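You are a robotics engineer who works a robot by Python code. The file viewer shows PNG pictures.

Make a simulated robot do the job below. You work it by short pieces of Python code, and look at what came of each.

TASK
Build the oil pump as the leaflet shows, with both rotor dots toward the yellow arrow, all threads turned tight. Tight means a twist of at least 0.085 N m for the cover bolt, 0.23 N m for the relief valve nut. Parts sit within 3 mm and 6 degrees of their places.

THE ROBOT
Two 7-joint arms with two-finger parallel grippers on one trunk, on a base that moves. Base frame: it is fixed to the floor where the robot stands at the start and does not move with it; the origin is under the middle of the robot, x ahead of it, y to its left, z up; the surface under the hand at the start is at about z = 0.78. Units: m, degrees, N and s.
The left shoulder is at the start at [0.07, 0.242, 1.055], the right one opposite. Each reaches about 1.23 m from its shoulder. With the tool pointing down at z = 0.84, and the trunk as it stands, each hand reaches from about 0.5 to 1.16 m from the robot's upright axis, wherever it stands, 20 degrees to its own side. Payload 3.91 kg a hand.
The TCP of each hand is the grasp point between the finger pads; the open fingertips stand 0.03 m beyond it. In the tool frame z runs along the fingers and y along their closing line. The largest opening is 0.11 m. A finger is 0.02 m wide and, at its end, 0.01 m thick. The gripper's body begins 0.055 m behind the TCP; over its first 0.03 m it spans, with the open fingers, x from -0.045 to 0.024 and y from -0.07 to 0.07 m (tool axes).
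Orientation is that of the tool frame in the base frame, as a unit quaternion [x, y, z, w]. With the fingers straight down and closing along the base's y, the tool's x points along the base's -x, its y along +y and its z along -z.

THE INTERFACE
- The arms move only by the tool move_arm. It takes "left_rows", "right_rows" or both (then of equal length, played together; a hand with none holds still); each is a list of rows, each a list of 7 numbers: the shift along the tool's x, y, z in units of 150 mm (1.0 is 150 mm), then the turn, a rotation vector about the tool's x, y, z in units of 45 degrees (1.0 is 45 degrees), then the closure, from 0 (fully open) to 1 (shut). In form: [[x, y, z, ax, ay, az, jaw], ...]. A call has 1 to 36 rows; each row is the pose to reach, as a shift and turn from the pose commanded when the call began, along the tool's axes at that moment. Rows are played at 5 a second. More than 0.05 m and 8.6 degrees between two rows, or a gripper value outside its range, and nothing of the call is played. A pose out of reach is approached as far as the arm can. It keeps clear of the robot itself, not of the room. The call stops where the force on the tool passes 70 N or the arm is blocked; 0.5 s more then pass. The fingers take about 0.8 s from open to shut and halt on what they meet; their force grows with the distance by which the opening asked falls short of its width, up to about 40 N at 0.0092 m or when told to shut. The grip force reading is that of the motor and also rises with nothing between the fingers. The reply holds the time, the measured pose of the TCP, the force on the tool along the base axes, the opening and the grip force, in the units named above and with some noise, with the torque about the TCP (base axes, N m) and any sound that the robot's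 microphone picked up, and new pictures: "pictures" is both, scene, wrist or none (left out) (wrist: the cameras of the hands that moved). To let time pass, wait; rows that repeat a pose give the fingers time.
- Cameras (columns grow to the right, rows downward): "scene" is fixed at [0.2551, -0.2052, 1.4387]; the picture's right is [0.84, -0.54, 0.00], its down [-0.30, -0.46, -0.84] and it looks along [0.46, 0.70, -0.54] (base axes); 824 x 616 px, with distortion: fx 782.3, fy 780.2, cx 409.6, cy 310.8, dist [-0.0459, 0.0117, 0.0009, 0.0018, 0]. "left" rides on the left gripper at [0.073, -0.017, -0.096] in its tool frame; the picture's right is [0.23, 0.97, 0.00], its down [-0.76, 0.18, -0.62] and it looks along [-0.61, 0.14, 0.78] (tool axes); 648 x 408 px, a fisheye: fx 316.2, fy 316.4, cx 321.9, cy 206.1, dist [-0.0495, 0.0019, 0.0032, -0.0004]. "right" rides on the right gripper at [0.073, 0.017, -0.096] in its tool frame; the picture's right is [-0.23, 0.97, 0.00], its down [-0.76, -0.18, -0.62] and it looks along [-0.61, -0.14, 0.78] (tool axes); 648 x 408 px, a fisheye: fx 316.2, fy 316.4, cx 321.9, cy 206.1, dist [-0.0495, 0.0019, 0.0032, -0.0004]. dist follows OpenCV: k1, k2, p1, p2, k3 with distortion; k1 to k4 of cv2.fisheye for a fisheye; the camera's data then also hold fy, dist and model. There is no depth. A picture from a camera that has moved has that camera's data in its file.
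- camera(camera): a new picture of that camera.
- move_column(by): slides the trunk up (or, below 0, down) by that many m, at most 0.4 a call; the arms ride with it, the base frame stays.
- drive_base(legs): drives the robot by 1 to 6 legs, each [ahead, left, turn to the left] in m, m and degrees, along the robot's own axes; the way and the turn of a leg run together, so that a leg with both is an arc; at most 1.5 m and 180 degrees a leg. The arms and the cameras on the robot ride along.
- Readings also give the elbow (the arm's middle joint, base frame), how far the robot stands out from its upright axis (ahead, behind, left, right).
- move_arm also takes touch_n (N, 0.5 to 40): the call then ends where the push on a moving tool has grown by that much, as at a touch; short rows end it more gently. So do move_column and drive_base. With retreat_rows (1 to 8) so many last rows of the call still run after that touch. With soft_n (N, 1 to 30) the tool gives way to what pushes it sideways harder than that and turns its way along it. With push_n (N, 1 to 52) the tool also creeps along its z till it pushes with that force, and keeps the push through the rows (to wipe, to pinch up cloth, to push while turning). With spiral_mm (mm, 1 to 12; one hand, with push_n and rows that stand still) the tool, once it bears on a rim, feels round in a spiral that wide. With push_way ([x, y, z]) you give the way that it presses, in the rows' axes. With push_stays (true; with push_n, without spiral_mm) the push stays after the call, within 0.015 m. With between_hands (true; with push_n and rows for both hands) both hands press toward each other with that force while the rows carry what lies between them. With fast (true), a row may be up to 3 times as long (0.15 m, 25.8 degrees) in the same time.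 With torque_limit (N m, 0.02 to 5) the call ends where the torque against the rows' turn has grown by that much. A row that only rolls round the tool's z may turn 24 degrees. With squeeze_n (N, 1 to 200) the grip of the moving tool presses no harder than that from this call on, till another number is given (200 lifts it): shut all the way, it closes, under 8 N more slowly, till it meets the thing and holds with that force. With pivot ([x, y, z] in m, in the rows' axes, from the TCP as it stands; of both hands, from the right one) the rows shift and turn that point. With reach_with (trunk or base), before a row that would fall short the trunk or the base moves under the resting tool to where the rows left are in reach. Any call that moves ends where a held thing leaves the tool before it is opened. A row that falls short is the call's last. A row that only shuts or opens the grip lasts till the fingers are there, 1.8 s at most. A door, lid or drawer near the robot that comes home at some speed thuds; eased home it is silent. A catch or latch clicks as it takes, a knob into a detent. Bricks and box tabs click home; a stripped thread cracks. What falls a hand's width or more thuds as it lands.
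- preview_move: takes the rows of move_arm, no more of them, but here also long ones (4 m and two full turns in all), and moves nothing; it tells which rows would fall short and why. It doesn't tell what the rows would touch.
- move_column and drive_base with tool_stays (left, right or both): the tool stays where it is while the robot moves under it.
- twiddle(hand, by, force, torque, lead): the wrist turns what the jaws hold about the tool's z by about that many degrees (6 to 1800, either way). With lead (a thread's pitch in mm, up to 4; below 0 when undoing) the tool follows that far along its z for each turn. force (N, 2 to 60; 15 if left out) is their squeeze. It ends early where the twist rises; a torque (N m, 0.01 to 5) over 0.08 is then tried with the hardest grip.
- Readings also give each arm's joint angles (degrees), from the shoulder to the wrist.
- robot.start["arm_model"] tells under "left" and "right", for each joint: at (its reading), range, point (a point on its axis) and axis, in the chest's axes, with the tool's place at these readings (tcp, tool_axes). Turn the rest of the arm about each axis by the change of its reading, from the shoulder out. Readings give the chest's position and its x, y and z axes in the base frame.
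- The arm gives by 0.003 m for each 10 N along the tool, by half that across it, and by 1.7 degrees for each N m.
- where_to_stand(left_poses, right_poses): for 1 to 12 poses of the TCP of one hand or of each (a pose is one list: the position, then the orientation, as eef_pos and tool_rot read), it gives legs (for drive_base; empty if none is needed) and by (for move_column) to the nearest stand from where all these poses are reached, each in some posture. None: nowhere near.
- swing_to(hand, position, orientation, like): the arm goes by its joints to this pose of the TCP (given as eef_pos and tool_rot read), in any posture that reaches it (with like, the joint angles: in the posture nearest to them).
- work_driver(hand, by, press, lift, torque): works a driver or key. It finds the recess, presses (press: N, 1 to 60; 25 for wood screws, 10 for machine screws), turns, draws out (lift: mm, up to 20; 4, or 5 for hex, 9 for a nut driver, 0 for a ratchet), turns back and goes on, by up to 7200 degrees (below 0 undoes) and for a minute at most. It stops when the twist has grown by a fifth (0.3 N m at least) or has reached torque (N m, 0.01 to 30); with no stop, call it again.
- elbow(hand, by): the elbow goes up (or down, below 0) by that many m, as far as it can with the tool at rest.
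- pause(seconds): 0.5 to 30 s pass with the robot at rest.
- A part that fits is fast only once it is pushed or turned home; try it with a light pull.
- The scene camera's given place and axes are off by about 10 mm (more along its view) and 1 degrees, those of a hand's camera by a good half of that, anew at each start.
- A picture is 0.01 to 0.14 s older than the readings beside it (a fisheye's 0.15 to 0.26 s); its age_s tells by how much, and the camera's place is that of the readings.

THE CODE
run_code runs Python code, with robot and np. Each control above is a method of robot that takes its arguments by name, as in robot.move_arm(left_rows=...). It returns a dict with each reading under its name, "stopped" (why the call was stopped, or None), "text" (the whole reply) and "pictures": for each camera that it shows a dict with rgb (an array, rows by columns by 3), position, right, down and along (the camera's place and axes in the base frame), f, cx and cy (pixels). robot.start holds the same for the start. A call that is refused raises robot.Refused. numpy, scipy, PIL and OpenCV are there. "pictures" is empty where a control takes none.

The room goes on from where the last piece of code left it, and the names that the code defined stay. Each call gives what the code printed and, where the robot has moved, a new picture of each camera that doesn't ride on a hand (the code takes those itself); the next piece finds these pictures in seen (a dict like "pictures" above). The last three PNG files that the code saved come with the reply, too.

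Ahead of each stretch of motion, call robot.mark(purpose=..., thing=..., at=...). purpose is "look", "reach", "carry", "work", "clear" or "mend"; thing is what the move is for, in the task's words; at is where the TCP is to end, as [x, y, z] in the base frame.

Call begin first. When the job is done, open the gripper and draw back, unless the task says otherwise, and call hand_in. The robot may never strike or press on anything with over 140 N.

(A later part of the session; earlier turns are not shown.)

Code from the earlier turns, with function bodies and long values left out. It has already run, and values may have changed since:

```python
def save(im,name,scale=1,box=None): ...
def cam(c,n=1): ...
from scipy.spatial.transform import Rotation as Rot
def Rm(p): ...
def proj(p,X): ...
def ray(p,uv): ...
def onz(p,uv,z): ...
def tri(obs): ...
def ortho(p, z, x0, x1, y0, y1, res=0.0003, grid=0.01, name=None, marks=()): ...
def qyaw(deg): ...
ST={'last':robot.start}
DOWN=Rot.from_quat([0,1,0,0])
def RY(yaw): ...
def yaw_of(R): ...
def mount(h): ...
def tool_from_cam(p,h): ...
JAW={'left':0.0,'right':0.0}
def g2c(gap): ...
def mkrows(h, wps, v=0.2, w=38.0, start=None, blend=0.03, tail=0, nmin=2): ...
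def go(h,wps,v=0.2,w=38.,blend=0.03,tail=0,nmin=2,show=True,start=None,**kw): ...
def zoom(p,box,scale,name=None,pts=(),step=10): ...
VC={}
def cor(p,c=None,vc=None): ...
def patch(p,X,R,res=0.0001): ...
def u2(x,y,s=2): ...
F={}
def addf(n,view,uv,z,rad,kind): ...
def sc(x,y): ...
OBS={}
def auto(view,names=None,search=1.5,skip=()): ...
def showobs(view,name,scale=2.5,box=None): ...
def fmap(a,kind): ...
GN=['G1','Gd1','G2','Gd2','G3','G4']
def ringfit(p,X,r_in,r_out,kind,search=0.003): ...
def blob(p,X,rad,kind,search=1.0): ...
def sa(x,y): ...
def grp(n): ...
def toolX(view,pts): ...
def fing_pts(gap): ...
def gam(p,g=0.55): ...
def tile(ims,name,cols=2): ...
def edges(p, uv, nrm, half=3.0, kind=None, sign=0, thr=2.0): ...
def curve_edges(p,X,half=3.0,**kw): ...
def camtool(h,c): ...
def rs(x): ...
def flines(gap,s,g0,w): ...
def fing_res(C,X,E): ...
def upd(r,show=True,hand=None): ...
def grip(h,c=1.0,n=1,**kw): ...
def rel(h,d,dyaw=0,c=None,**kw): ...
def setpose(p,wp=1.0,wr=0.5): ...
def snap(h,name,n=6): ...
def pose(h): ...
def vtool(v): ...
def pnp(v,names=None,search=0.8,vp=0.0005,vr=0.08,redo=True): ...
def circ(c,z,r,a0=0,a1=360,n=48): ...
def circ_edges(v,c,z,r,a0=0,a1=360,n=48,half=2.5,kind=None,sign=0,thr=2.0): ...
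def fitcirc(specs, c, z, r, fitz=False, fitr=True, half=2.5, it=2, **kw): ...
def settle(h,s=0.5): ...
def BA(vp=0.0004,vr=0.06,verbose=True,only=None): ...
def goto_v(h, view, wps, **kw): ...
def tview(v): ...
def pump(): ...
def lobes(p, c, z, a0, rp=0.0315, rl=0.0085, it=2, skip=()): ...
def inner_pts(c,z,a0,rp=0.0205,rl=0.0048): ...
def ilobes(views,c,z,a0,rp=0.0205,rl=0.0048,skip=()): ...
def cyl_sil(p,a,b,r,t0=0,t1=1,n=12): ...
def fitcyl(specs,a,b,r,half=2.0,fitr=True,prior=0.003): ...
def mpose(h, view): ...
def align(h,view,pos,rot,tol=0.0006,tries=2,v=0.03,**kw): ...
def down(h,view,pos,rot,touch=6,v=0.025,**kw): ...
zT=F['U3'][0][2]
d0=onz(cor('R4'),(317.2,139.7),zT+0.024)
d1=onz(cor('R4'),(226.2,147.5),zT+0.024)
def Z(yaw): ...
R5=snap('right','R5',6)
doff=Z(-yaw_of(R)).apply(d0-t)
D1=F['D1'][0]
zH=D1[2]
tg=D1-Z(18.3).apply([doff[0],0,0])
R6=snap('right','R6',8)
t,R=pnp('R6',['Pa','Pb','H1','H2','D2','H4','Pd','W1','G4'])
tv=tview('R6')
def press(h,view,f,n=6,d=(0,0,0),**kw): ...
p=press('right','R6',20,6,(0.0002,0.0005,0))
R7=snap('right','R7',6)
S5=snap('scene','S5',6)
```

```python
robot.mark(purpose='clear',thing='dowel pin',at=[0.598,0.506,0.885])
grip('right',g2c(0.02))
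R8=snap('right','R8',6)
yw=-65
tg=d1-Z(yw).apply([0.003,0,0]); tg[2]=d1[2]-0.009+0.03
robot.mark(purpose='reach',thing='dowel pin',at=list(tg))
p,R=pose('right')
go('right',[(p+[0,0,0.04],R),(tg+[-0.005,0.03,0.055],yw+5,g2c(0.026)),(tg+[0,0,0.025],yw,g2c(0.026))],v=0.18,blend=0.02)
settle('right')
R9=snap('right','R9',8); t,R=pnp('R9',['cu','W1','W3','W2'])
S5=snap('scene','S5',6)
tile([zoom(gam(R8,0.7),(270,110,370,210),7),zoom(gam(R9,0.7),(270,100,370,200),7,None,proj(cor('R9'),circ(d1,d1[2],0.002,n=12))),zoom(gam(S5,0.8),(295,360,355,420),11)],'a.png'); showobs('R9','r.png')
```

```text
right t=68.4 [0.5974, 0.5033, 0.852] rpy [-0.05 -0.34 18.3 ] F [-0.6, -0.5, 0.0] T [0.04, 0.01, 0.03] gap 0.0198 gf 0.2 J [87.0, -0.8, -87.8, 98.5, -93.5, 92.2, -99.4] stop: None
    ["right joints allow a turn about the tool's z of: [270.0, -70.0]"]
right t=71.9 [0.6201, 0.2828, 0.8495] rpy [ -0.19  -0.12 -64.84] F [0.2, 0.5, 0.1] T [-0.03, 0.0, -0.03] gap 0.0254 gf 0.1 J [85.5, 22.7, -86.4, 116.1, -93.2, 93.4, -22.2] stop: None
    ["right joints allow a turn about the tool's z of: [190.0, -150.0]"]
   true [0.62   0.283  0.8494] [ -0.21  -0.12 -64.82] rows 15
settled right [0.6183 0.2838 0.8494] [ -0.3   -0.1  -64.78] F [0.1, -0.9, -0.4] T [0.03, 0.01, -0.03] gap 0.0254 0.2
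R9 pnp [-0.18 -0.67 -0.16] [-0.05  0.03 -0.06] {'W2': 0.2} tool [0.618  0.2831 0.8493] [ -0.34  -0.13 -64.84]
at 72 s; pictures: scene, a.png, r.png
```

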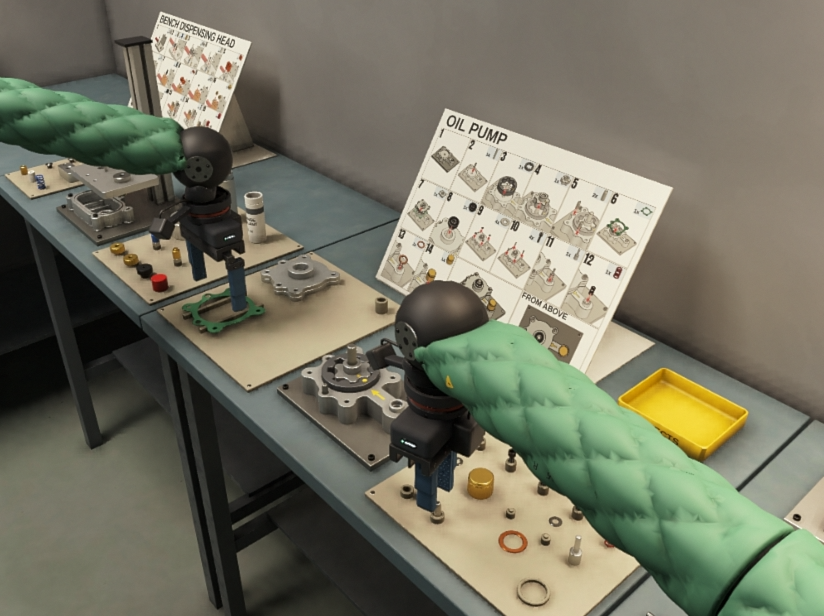

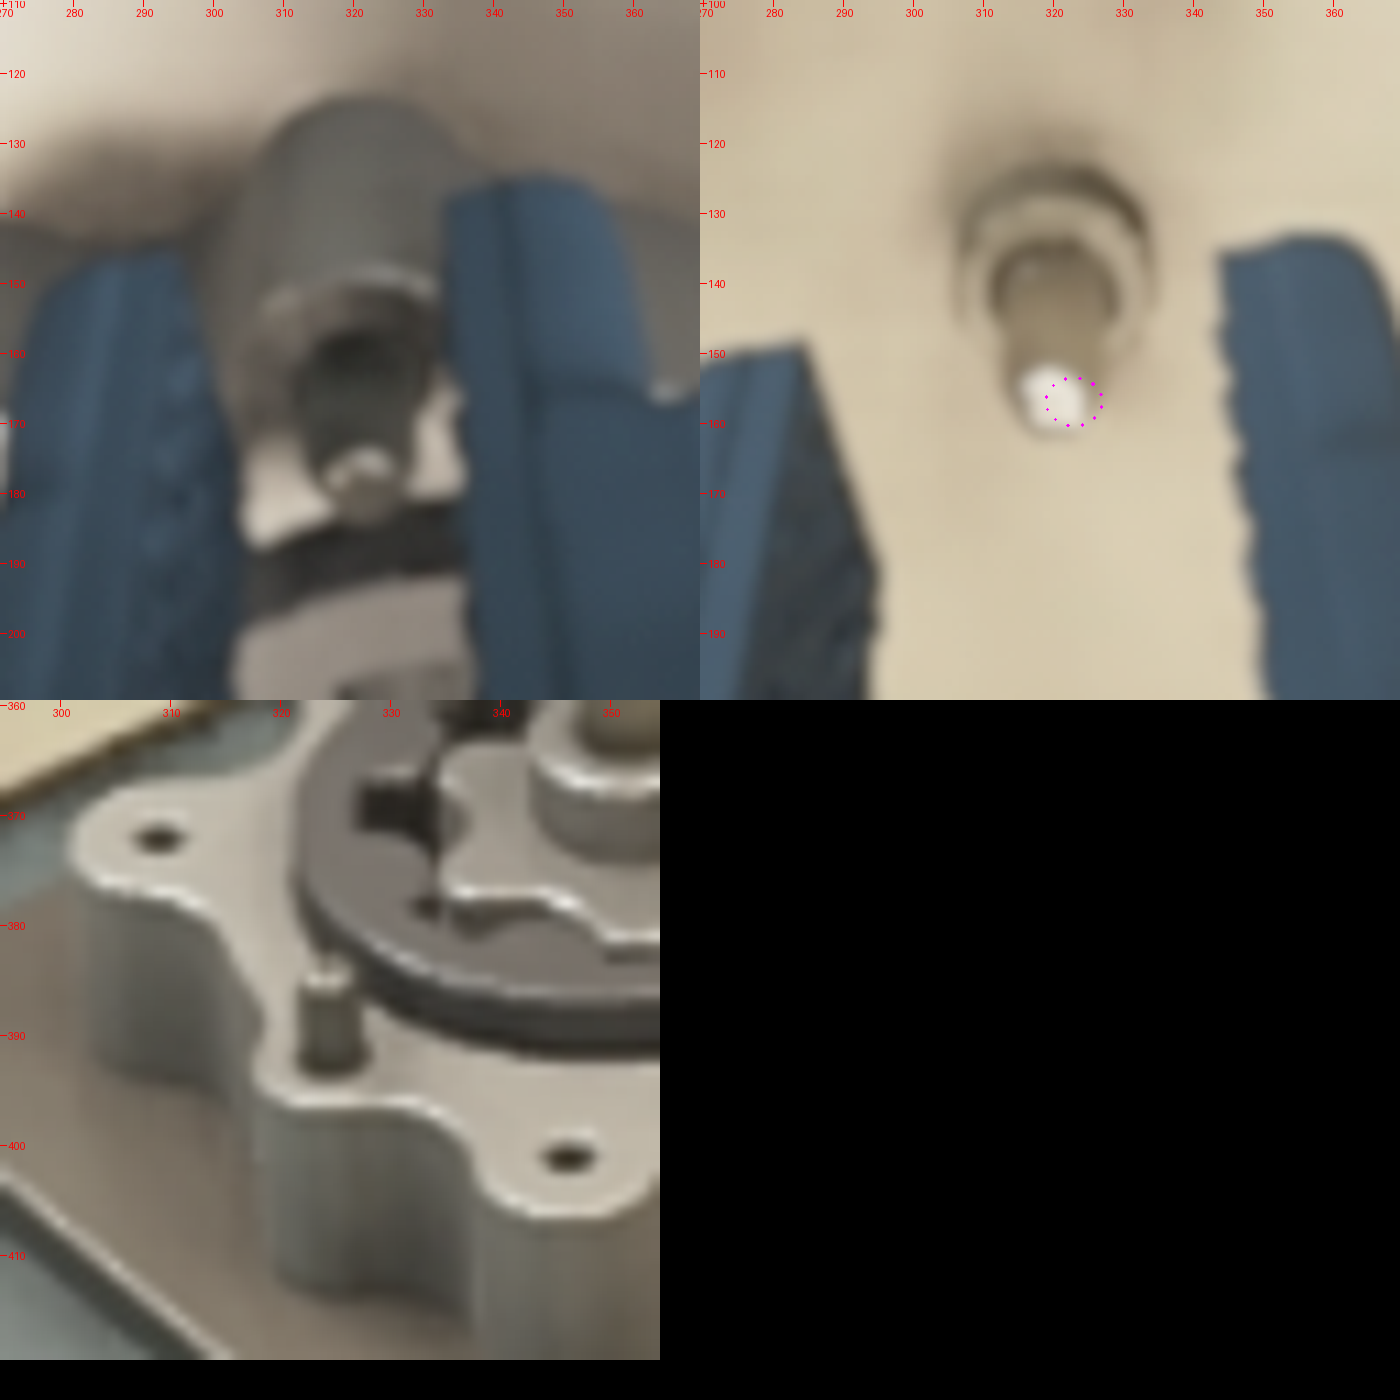

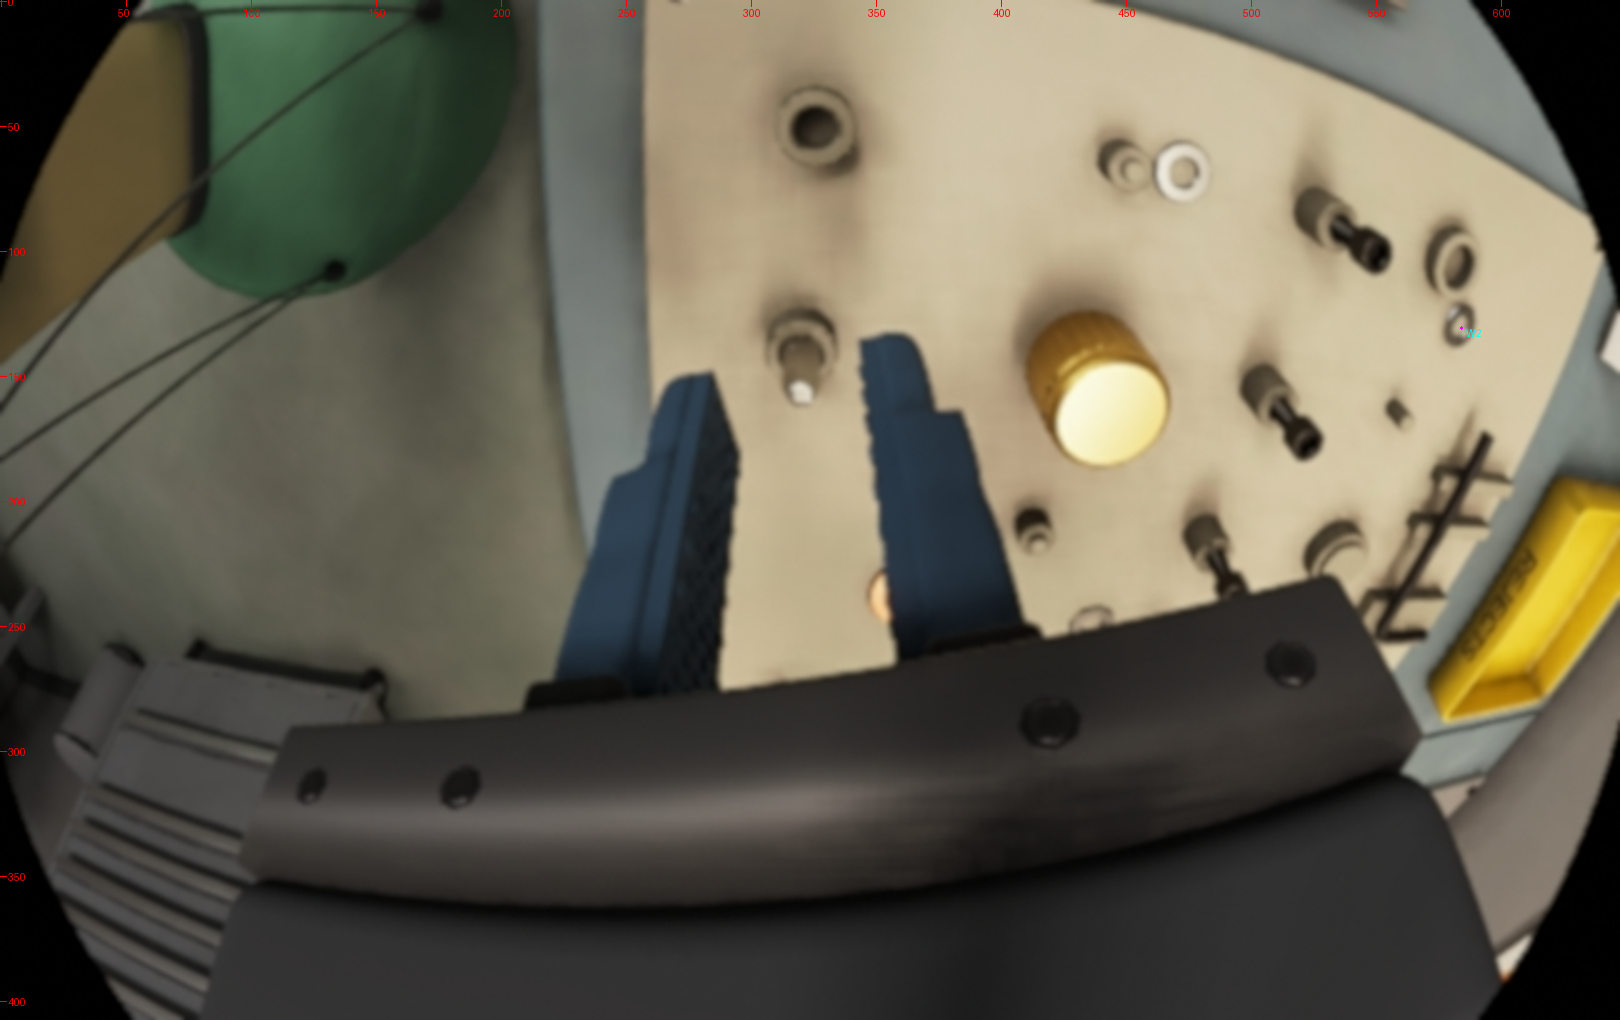

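```python
PUSHED={'left':0.0,'right':0.0}
_go=go
def go(h,wps,start=None,**kw):
    if start is None: start=pose(h)
    if PUSHED[h]:
        start=(start[0]-np.array([0,0,PUSHED[h]]),start[1]); PUSHED[h]=0.0
    return _go(h,wps,start=start,**kw)
print('dowel1 top',tri([(cor('S5'),(324.2,384.0)),(cor('R8'),(321.3,179.5))]),F['D1'][0])
VC['R9']=np.zeros(6); OBS.pop(('R9','W2'))
d1b=onz(cor('R9'),(319.6,156.3),zT+0.024); print(d1,d1b)
tg=d1b-Z(yw).apply([0.003,0,0]); tg[2]=d1b[2]-0.009+0.03
goto_v('right','R9',[(tg,yw,g2c(0.02))],v=0.05,tail=1); print(tg)
grip('right',1.0,squeeze_n=30)
R10=snap('right','R10',6); t,R=mpose('right','R9')
doff=Z(-yaw_of(R)).apply(d1b-t); print('dowel top in tool',doff)
tv=tview('R10')
tile([zoom(gam(R5,0.7),(290,120,350,200),10),zoom(gam(R10,0.7),(290,120,350,200),10,None,np.r_[proj(tv,circ(doff,doff[2],0.002,n=12))])],'a.png')
```

```text
dowel1 top (array([0.60100691, 0.50498936, 0.8340394 ]), [array([-0. ,  0.1]), array([0. , 0.2])]) [0.60182414 0.50667623 0.81932689]
[0.62071081 0.27954931 0.810453  ] [0.61934751 0.28029959 0.810453  ]
right t=73.6 [0.6203, 0.2817, 0.8316] rpy [  0.03   0.16 -65.25] F [0.1, -0.4, 0.0] T [0.0, 0.0, -0.01] gap 0.0205 gf 0.1 J [84.3, 23.0, -87.3, 116.2, -94.9, 92.4, -22.0] stop: None
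    ["right joints allow a turn about the tool's z of: [200.0, -150.0]"]
   true [0.6203 0.2817 0.8316] [  0.02   0.15 -65.25] rows 5
[0.61807966 0.28301851 0.831453  ]
right t=74.6 [0.6208, 0.2821, 0.8321] rpy [ -0.35  -0.09 -65.25] F [-0.7, 0.2, 0.9] T [0.01, 0.05, 0.05] gap 0.007 gf 31.6 J [84.4, 22.9, -87.3, 116.0, -94.7, 92.6, -22.0] stop: None
    ["right joints allow a turn about the tool's z of: [200.0, -150.0]"]
dowel top in tool [ 0.00094346 -0.00187686 -0.02156075]
at 75 s; pictures: scene, a.png
```

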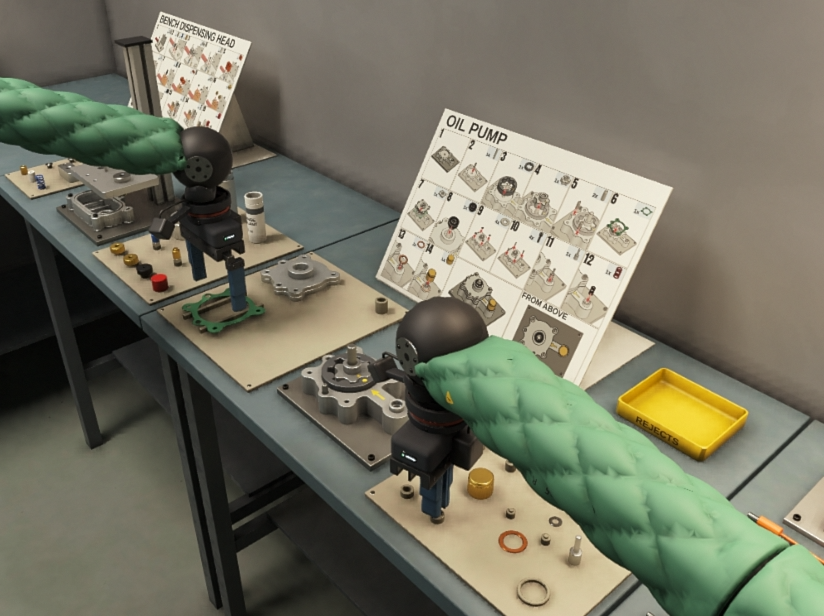

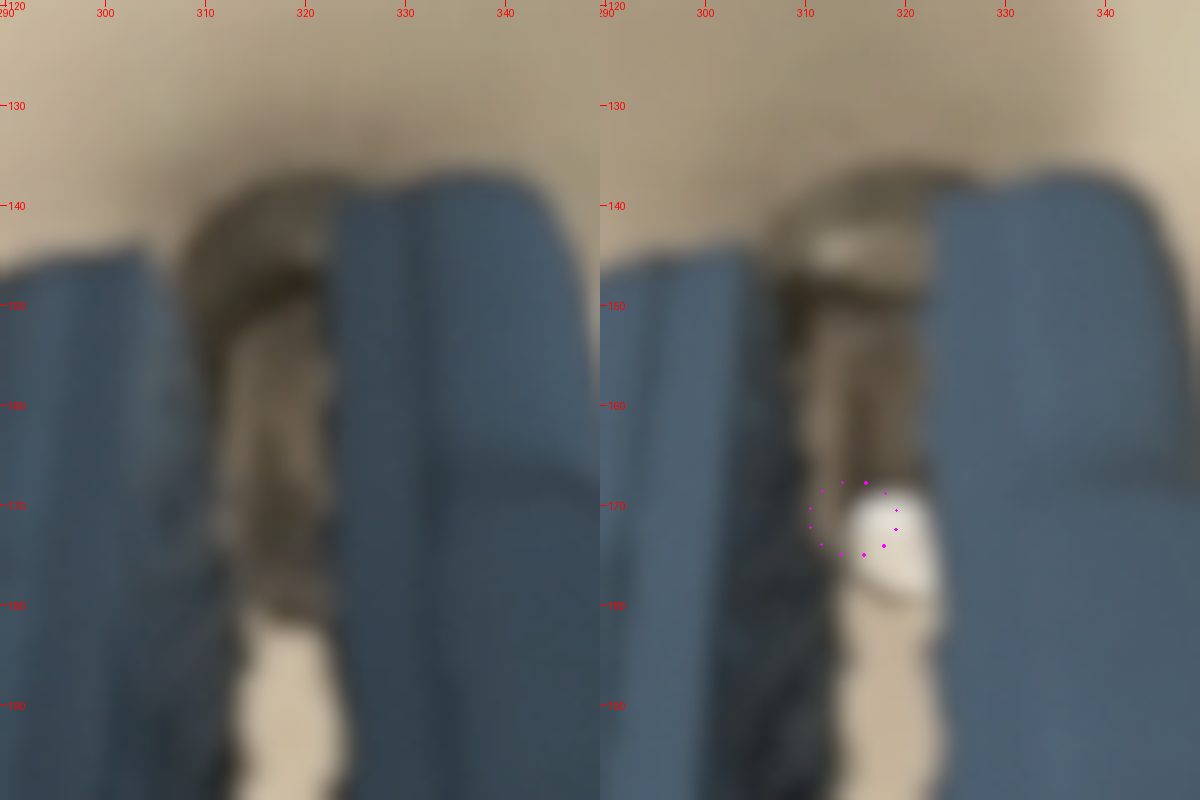

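```python
doff=onz(tview('R10'),(319.0,173.5),-0.0215); print(doff)
D2=F['D2'][0]; yw=-81
tg=D2-Z(yw).apply([doff[0],0,0]); tg[2]=zH+0.005+0.024-doff[2]
robot.mark(purpose='carry',thing='dowel pin',at=[tg[0],tg[1],tg[2]-0.017])
p,R=pose('right')
go('right',[(p+[0,0,0.06],R),([0.625,0.47,0.925],-76),(tg+[0,0,0.05],yw),(tg,yw)],v=0.15,blend=0.02)
settle('right',0.8)
R11=snap('right','R11',8); t,R=pnp('R11',['H1','H2','H3','H4','Pb','Pc','Pa','Pd'],vp=0.001)
print(tg)
tv=tview('R11')
zoom(gam(R11,0.7),(270,110,370,210),8,'a.png',np.r_[proj(tv,circ([doff[0],0],doff[2],0.002,n=12)),proj(tv,circ([doff[0],0],doff[2]-0.022,0.004,90,270,9))]); showobs('R11','r.png')
```

```text
[ 0.00242926 -0.00030995 -0.0215    ]
right t=78.2 [0.6395, 0.5723, 0.867] rpy [  0.47  -0.2  -80.76] F [0.0, -0.1, -0.4] T [0.02, 0.02, -0.01] gap 0.007 gf 31.6 J [88.4, -7.9, -87.2, 85.6, -92.8, 92.7, -6.0] stop: None
    ["right joints allow a turn about the tool's z of: [180.0, -160.0]"]
   true [0.6395 0.5722 0.8671] [  0.47  -0.19 -80.79] rows 16
settled right [0.6398 0.5719 0.8673] [  0.47  -0.17 -80.81] F [0.3, -0.4, -0.3] T [0.02, -0.04, -0.01] gap 0.007 31.8
R11 pnp [ 0.35 -1.01 -0.15] [-0.02 -0.01 -0.02] {'H2': 0.3, 'H3': 0.1, 'H4': 0.1, 'Pb': 0.3, 'Pc': 0.2} tool [0.6401 0.5709 0.8671] [  0.48  -0.19 -80.83]
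[0.63990425 0.57266778 0.86982689]
at 79 s; pictures: scene, a.png, r.png
```

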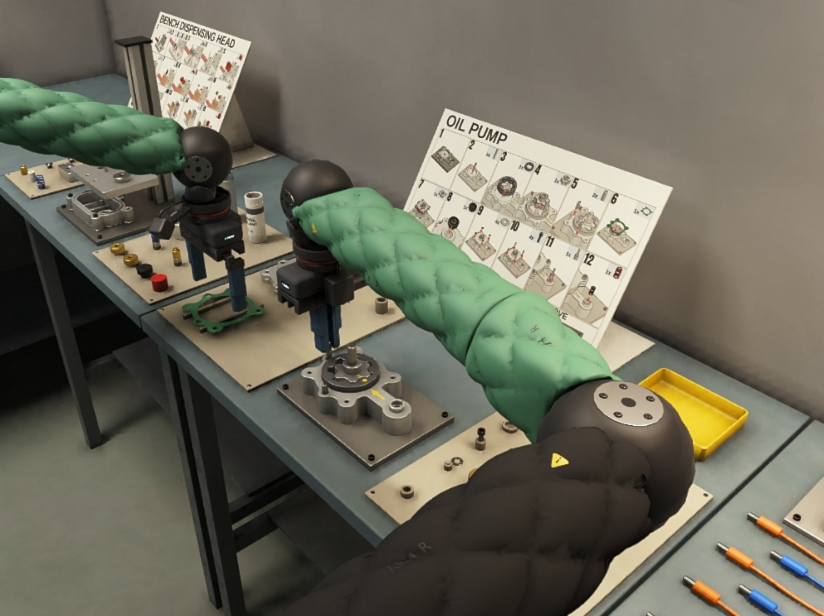

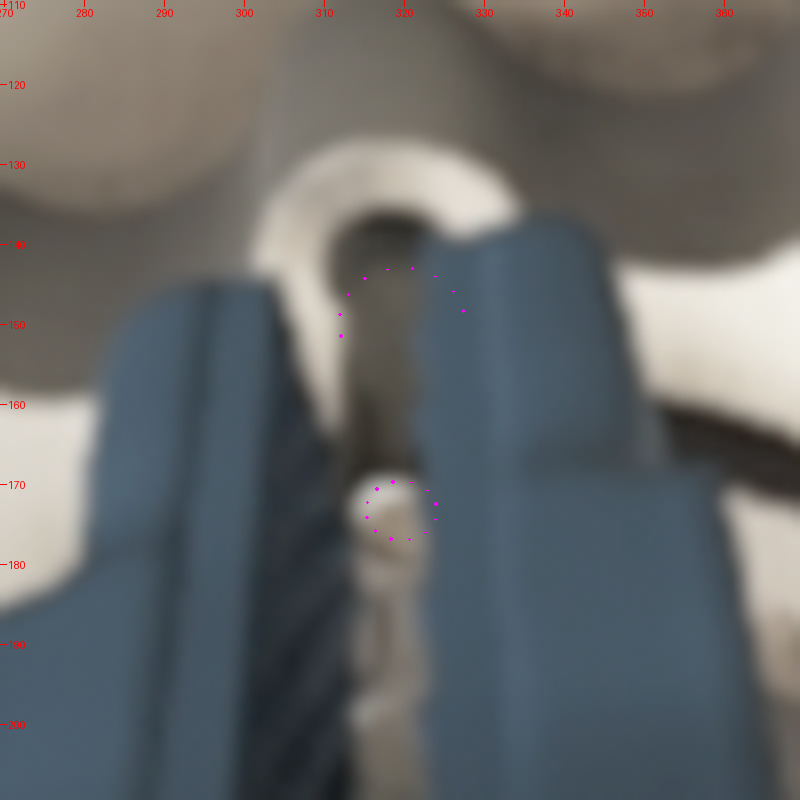

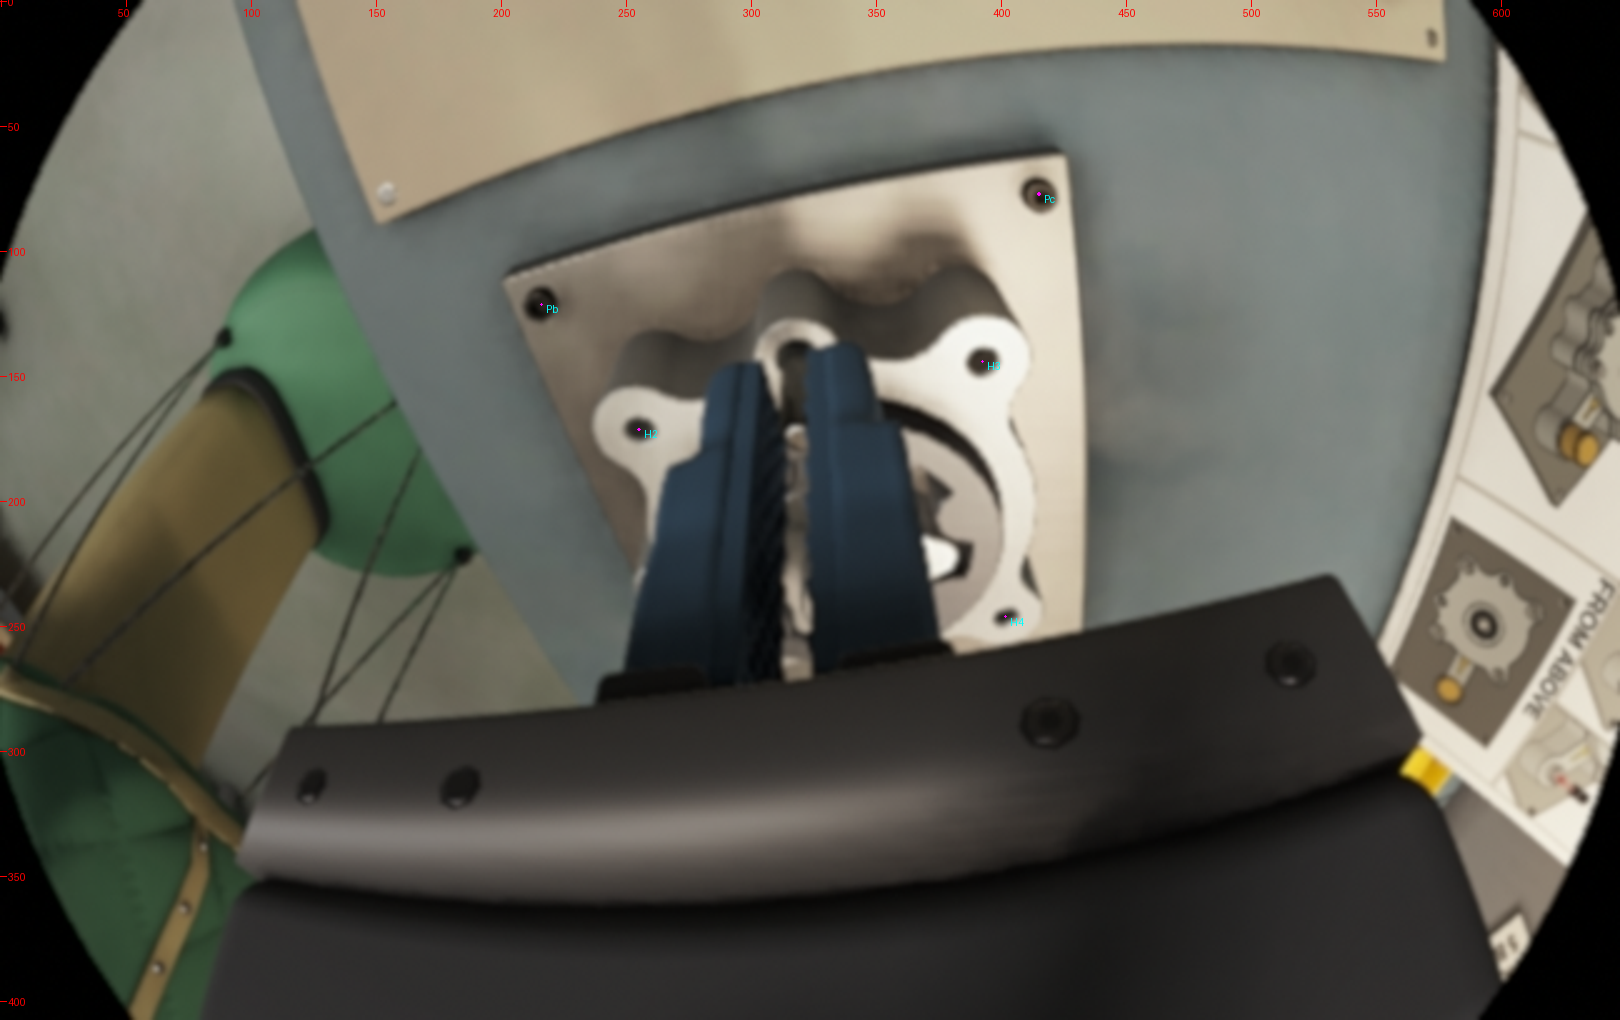

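```python
BA(only=['R4','R5','R6','R11'])
D2=F['D2'][0]; zH=D2[2]
doff=onz(tview('R11'),(319.0,173.5),-0.0215); print(doff, vtool('R11')[0])
tg=D2-Z(yw).apply([doff[0]-0.0005,0,0]); tg[2]=zH+0.005+0.024-doff[2]; print(tg)
robot.mark(purpose='work',thing='dowel pin',at=[tg[0],tg[1],tg[2]-0.017])
align('right','R11',tg+[0,0,-0.004],yw,tol=0.0012)
p=down('right','R11',tg+[0,0,-0.0195],yw,touch=6,v=0.02); dep=zH-(p[2]+doff[2]-0.024); print('depth',dep)
if dep>0.003:
    f=np.array(ST['last']['right_ft_force']); p=press('right','R11',20,6,np.r_[f[:2]*0.00015,0]); print('depth',zH-(p[2]+doff[2]-0.024)); PUSHED['right']=0.006
```

```text
cost 119.6 n 286 {'g0': 2.47, 'w': 9.71}
scene [ 8.63 -0.35  0.12] [ 0.66  0.11 -0.69] sd [1.08 1.19 0.88] [0.06 0.06 0.05]
left [ 0.12 -1.85  6.47] [0.5  0.02 0.44] sd [0.15 0.21 0.41] [0.05 0.04 0.04]
right [ 1.09  0.72 -1.31] [-0.43  0.3   0.03] sd [0.19 0.26 0.43] [0.07 0.05 0.04]
R11 5 rms 0.19 [] (array([ 0.28, -0.46,  0.16]), array([-0.03, -0.01, -0.01]))
R4 8 rms 0.15 [] (array([-0.17,  0.09,  0.4 ]), array([-0.01, -0.  , -0.02]))
R5 7 rms 0.17 [] (array([-0.1 ,  0.47, -0.33]), array([0.  , 0.01, 0.01]))
R6 7 rms 0.19 [] (array([ 0.77,  0.27, -0.24]), array([ 0.03, -0.04,  0.01]))
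{'C': 0.801, 'G': 0.7947, 'H': 0.8191, 'P': 0.7914, 'SH': 0.81, 'T': 0.7863, 'W': 0.787, 'cu': 0.7859, 'di': 0.8041, 'do': 0.8041}
[ 0.00252729 -0.00025363 -0.0215    ] [0.64006645 0.57136771 0.8674708 ]
[0.6400238  0.57229181 0.86958167]
align err mm [-0.99  0.87  3.28] [ 0.09 -0.05  0.16] F [0.8, 1.1, 0.4] None
align err mm [-0.93  0.26 -1.09] [ 0.01 -0.01 -0.35] F [0.5, 1.0, 1.0] None
down to [0.6404 0.5732 0.8582] [ -0.26  -0.06 -80.87] F [-1.4, -0.7, -2.5] T [-0.02, 0.06, 0.02] gap 0.007 | stopped in row 5 (right hand): the force on the tool changed by as much as  []
depth 0.006385479017374074
pressed 20 [0.64   0.5729 0.8516] [ -0.13  -0.02 -80.89] F [-3.4, -2.9, 14.8] T [-0.12, 0.11, 0.01] gap 0.0071 None ['heard: snap']
depth 0.012952481624152745
at 84 s; pictures: scene
```

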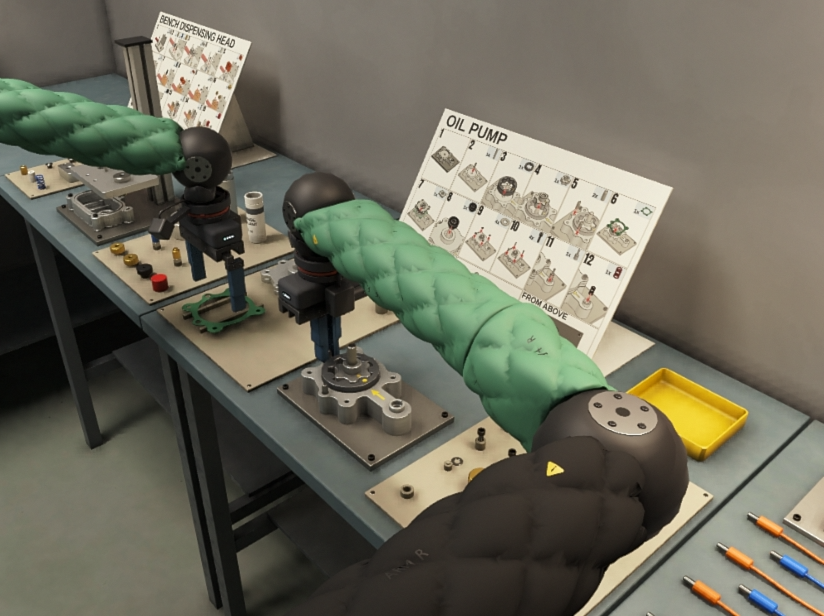

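```python
SL=tri([(cor('S1'),(620.6,497.2)),(cor('R1'),u2(605,341))]); print(SL)
sl=SL[0]
robot.mark(purpose='clear',thing='dowel pin',at=[0.64,0.573,0.9])
grip('right',g2c(0.02))
robot.mark(purpose='reach',thing='shaft seal',at=[sl[0],sl[1],0.86])
p,R=pose('right')
go('right',[(p+[0,0,0.07],R),(np.r_[sl[:2]+[-0.02,0.05],0.915],0,g2c(0.055)),(np.r_[sl[:2],0.862],5,g2c(0.055))],v=0.2,blend=0.025)
settle('right',0.8)
R12=snap('right','R12',8); S6=snap('scene','S6',10); save(R12,'r.png',2.5)
zoom(gam(S6,0.8),(290,335,420,430),9,'a.png');
```

```text
(array([0.80481743, 0.18572516, 0.79982953]), [array([-0.2,  0.2]), array([-0. ,  0.2])])
right t=85.4 [0.6392, 0.5727, 0.8511] rpy [ -0.25  -0.06 -80.92] F [0.7, -0.7, -0.4] T [-0.01, 0.01, 0.02] gap 0.0199 gf 0.0 J [87.4, -8.0, -88.0, 85.1, -92.9, 91.9, -6.4] stop: None
    ["right joints allow a turn about the tool's z of: [180.0, -160.0]"]
right t=89.3 [0.8043, 0.1859, 0.8595] rpy [ 0.34 -0.01  4.93] F [-0.4, -0.7, 0.1] T [-0.02, -0.01, 0.0] gap 0.0551 gf 0.0 J [86.5, 28.4, -85.2, 97.6, -92.8, 92.8, -116.0] stop: None
    ["right joints allow a turn about the tool's z of: [290.0, -50.0]"]
   true [0.8043 0.1859 0.8596] [ 0.28 -0.04  4.96] rows 17
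settled right [0.8043 0.1861 0.8596] [ 0.28 -0.04  4.95] F [-1.4, -0.7, 0.1] T [-0.02, 0.0, -0.03] gap 0.0551 0.0
at 90 s; pictures: scene, r.png, a.png
```

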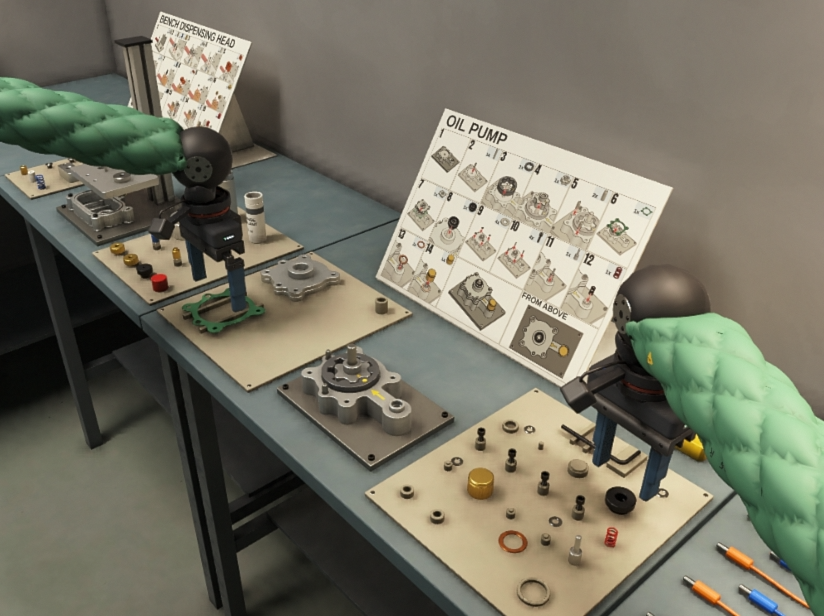

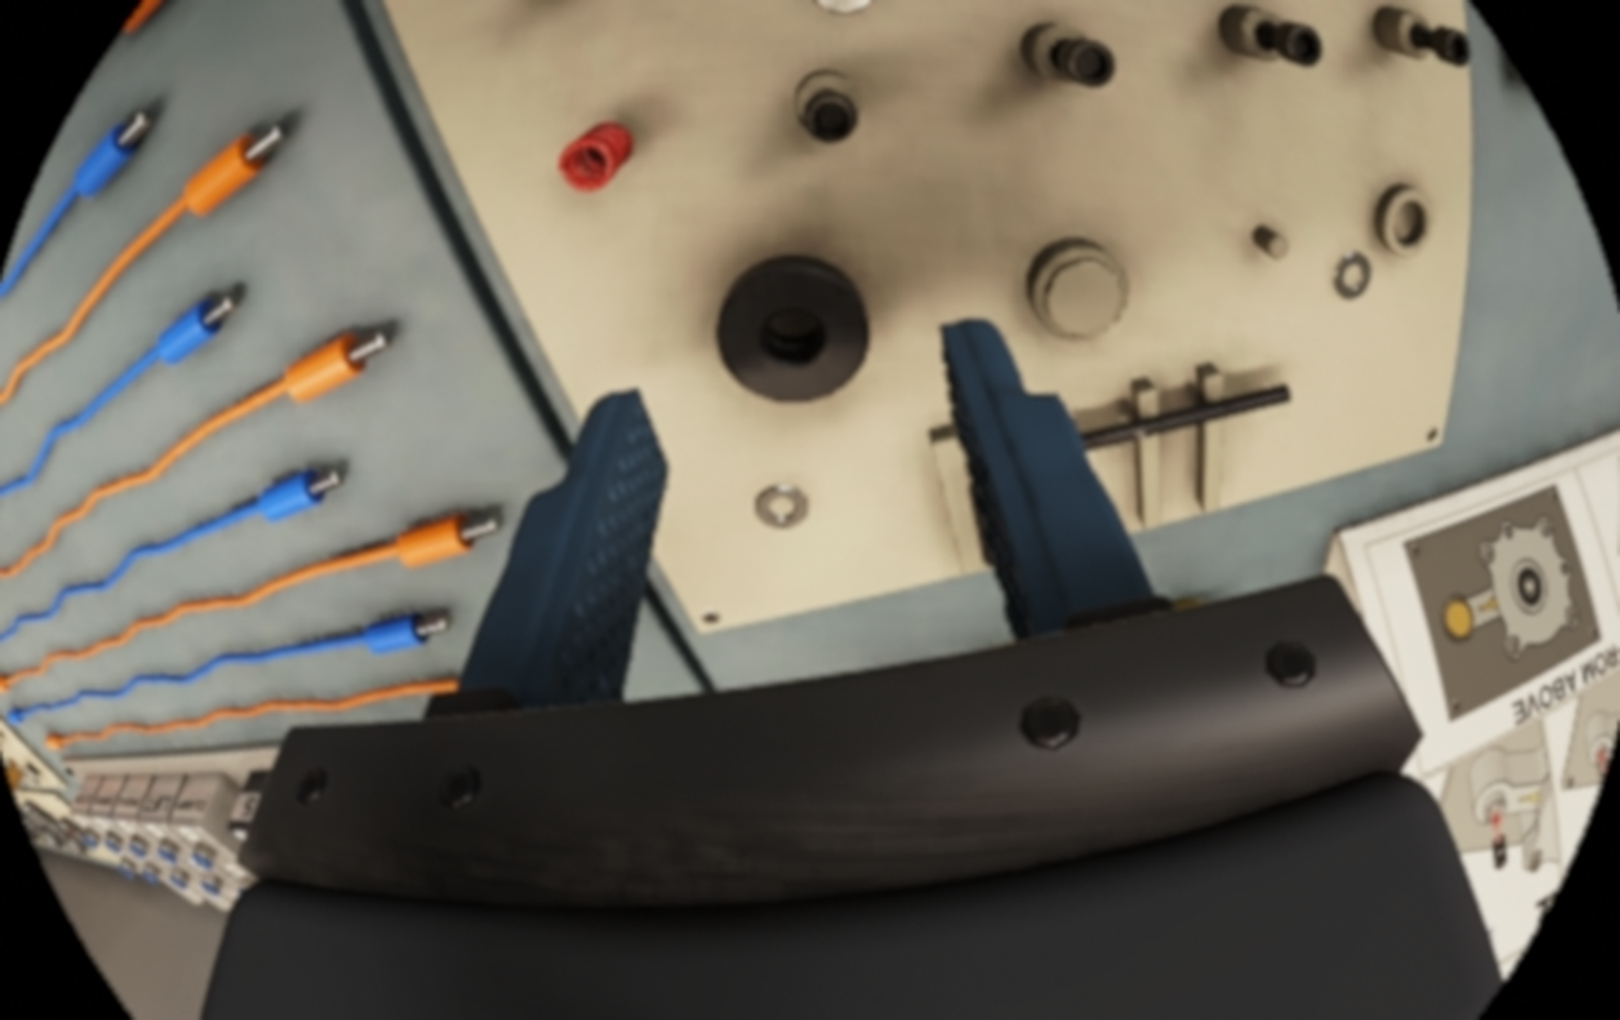

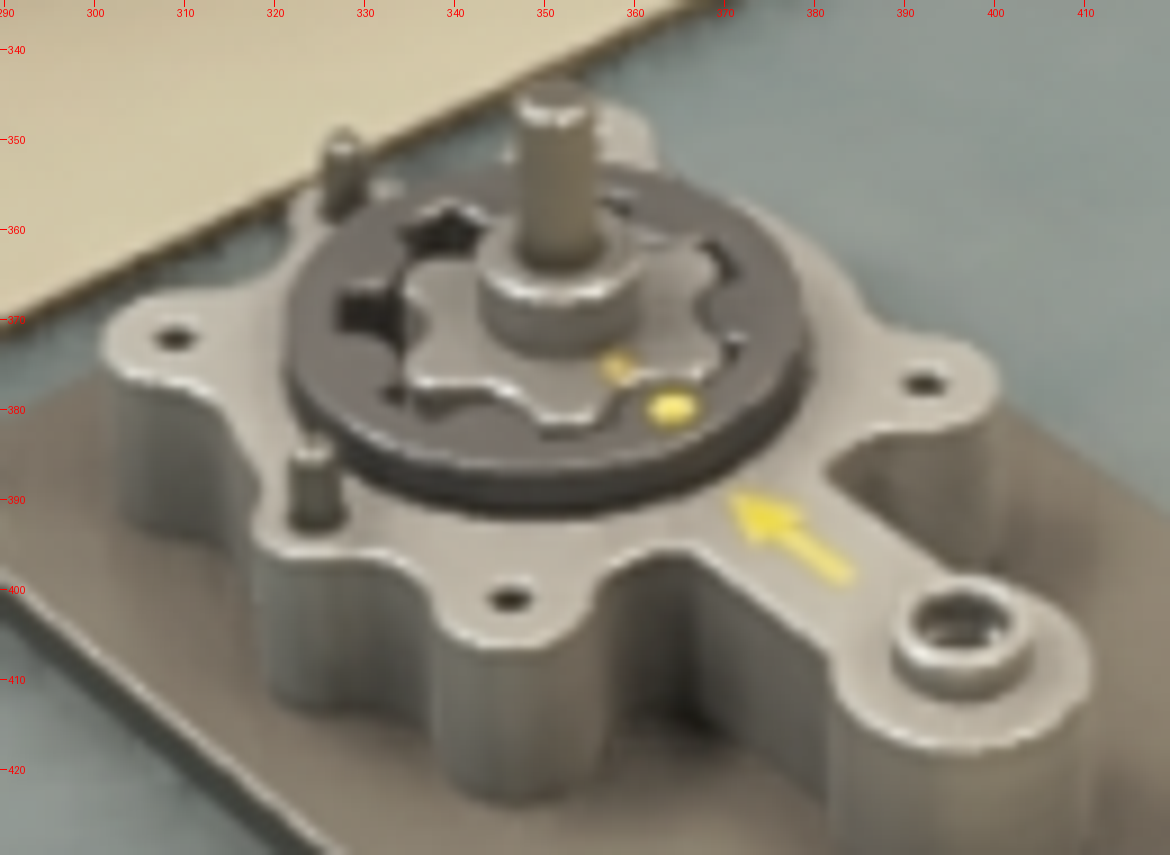

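```python
L20=snap('left','L20',8); t,R=pnp('L20',GN+['Pc','C1','Cd1','C2'],vp=0.001)
zG=F['G1'][0][2]; GC=np.mean([F[n][0] for n in('G1','G2','G3','G4')],axis=0)
ear,_=fitcirc([('L20',30,170)],F['Gd2'][0],zG,0.0087,kind='green',sign=-1)
rim,_=fitcirc([('L20',-100,-60),('L20',-15,30)],GC,zG,0.0475,kind='green',sign=-1,fitr=True)
inn,_=fitcirc([('L20',0,360)],GC,zG,0.039,kind='green',sign=1)
u=np.array([np.cos(np.radians(99)),np.sin(np.radians(99))]); hi=(ear[:2]-GC[:2])@u+ear[3]; lo=(rim[:2]-GC[:2])@u-rim[3]; print(hi,lo,hi-lo)
GT=GC[:2]+u*(hi+lo)/2; print(GT)
robot.mark(purpose='reach',thing='gasket',at=[GT[0],GT[1],zG+0.0265])
p=align('left','L20',np.r_[GT,zG+0.035],9,tol=0.0015,v=0.05)
p=down('left','L20',np.r_[GT,zG+0.0265],9,touch=3,v=0.02)
```

```text
L20 pnp [ 0.14 -0.63 -0.84] [-0.06  0.01  0.06] {'G1': 0.3, 'Gd1': 0.1, 'G2': 0.2, 'Gd2': 0.3, 'G3': 0.3, 'G4': 0.2, 'Pc': 0.2, 'C1': 0.2, 'Cd1': 0.4, 'C2': 0.1} tool [0.5765 0.8103 0.8494] [-0.1  -0.01  8.88]
circle [0.57014 0.85241 0.79474 0.00901] n 23 mad mm 0.054
circle [0.57782 0.80436 0.79474 0.04775] n 16 mad mm 0.101
circle [0.57767 0.8042  0.79474 0.03918] n 60 mad mm 0.162
0.05776440484359658 -0.04765561288389964 0.10542001772749622
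[0.57708777 0.8092648 ]
align err mm [ 0.92 -0.64 -2.06] [-0.13  0.01 -0.1 ] F [-0.5, 0.0, -0.5] None
down to [0.5767 0.8095 0.824 ] [-0.15 -0.    8.87] F [-0.1, 0.1, 0.2] T [0.02, -0.02, 0.0] gap 0.1095 |  []
at 92 s; pictures: scene
```

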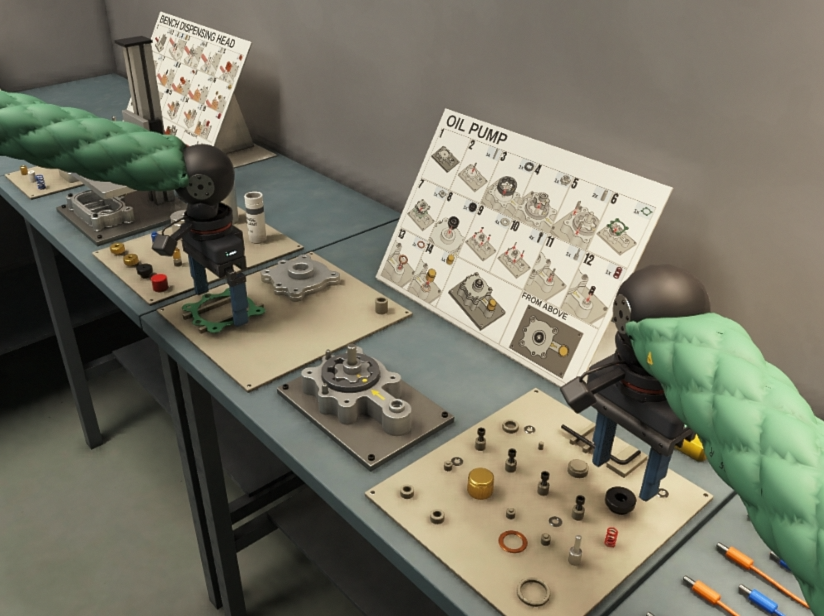

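```python
EST={'left':None,'right':None}; CLOG=[]
def go(h,wps,v=0.2,w=38.,blend=0.03,tail=0,nmin=2,show=True,start=None,k=0.45,**kw):
    m,Rm_=pose(h)
    if start is None: start=(m,Rm_)
    s,Rs=np.array(start[0]),start[1]
    e,Re=EST[h] if EST[h] is not None else (m,Rm_)
    e=e+k*(m-e); Re=Rot.from_rotvec(0.3*(Rm_*Re.inv()).as_rotvec())*Re
    if PUSHED[h]: e=m-np.array([0,0,PUSHED[h]]); PUSHED[h]=0.0
    st=(s+(e-m),(Rs*Rm_.inv())*Re)
    rows=mkrows(h,wps,v,w,st,blend,tail,nmin); assert len(rows)<=36,len(rows)
    r=robot.move_arm(**{h+'_rows':rows},**kw); JAW[h]=rows[-1][6]; upd(r,show,h)
    last=np.array(rows[-1]); EST[h]=(e+Re.apply(last[:3]*0.15),Re*Rot.from_rotvec(np.radians(last[3:6]*45)))
    p,R=pose(h); CLOG.append((h,r['clock'],np.round((p-EST[h][0])*1e3,1),np.round((m-e)*1e3,1),bool(r['stopped'])))
    if r['stopped'] or 'push_n' in kw: EST[h]=(p,EST[h][1] if not r['stopped'] else Rot.from_rotvec(0.5*(R*Re.inv()).as_rotvec())*Re)
    if show: print('   now',np.round(p,4),np.round((R*DOWN.inv()).as_euler('xyz',degrees=True),2),'rows',len(rows),'err',CLOG[-1][2])
    return r
go('left',[(np.r_[GT,zG+0.027],9)],v=0.02,tail=1,start=mpose('left','L20'),touch_n=3)
print(mpose('left','L20')[0])
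grip('left',1.0,squeeze_n=12)
L21=snap('left','L21',8); t,R=pnp('L21',['G1','Gd1','G2','G3','G4','Pc'],vp=0.002,vr=0.5); save(L21,'l.png',2.5)
```

```text
left t=93.3 [0.5768, 0.8097, 0.8208] rpy [ 0.21 -0.25  9.4 ] F [-0.3, 0.3, 0.3] T [0.02, 0.03, -0.02] gap 0.1095 gf 0.1 J [3.0, 104.3, -17.5, 118.0, 95.6, -70.4, 34.2] stop: None
    ["left joints allow a turn about the tool's z of: [200.0, -140.0]"]
   now [0.5769 0.8097 0.8209] [ 0.23 -0.29  9.35] rows 4 err [-0.1 -0.2 -1.7]
[0.57695826 0.80906653 0.8200263 ]
left t=94.2 [0.5768, 0.81, 0.8206] rpy [ 0.1  -0.12  9.4 ] F [0.0, 0.7, 0.0] T [0.0, 0.0, 0.0] gap 0.1047 gf 9.8 J [3.0, 104.2, -17.4, 117.9, 95.8, -70.6, 34.1] stop: None
    ["left joints allow a turn about the tool's z of: [200.0, -140.0]"]
L21 pnp [-0.55 -1.18  0.36] [ 0.13 -0.25  0.12] {'G1': 0.5, 'Gd1': 0.1, 'G2': 0.3, 'G3': 0.1, 'G4': 0.5, 'Pc': 0.6} tool [0.5765 0.8092 0.8214] [ 0.2  -0.38  9.55]
at 94 s; pictures: scene, l.png
```

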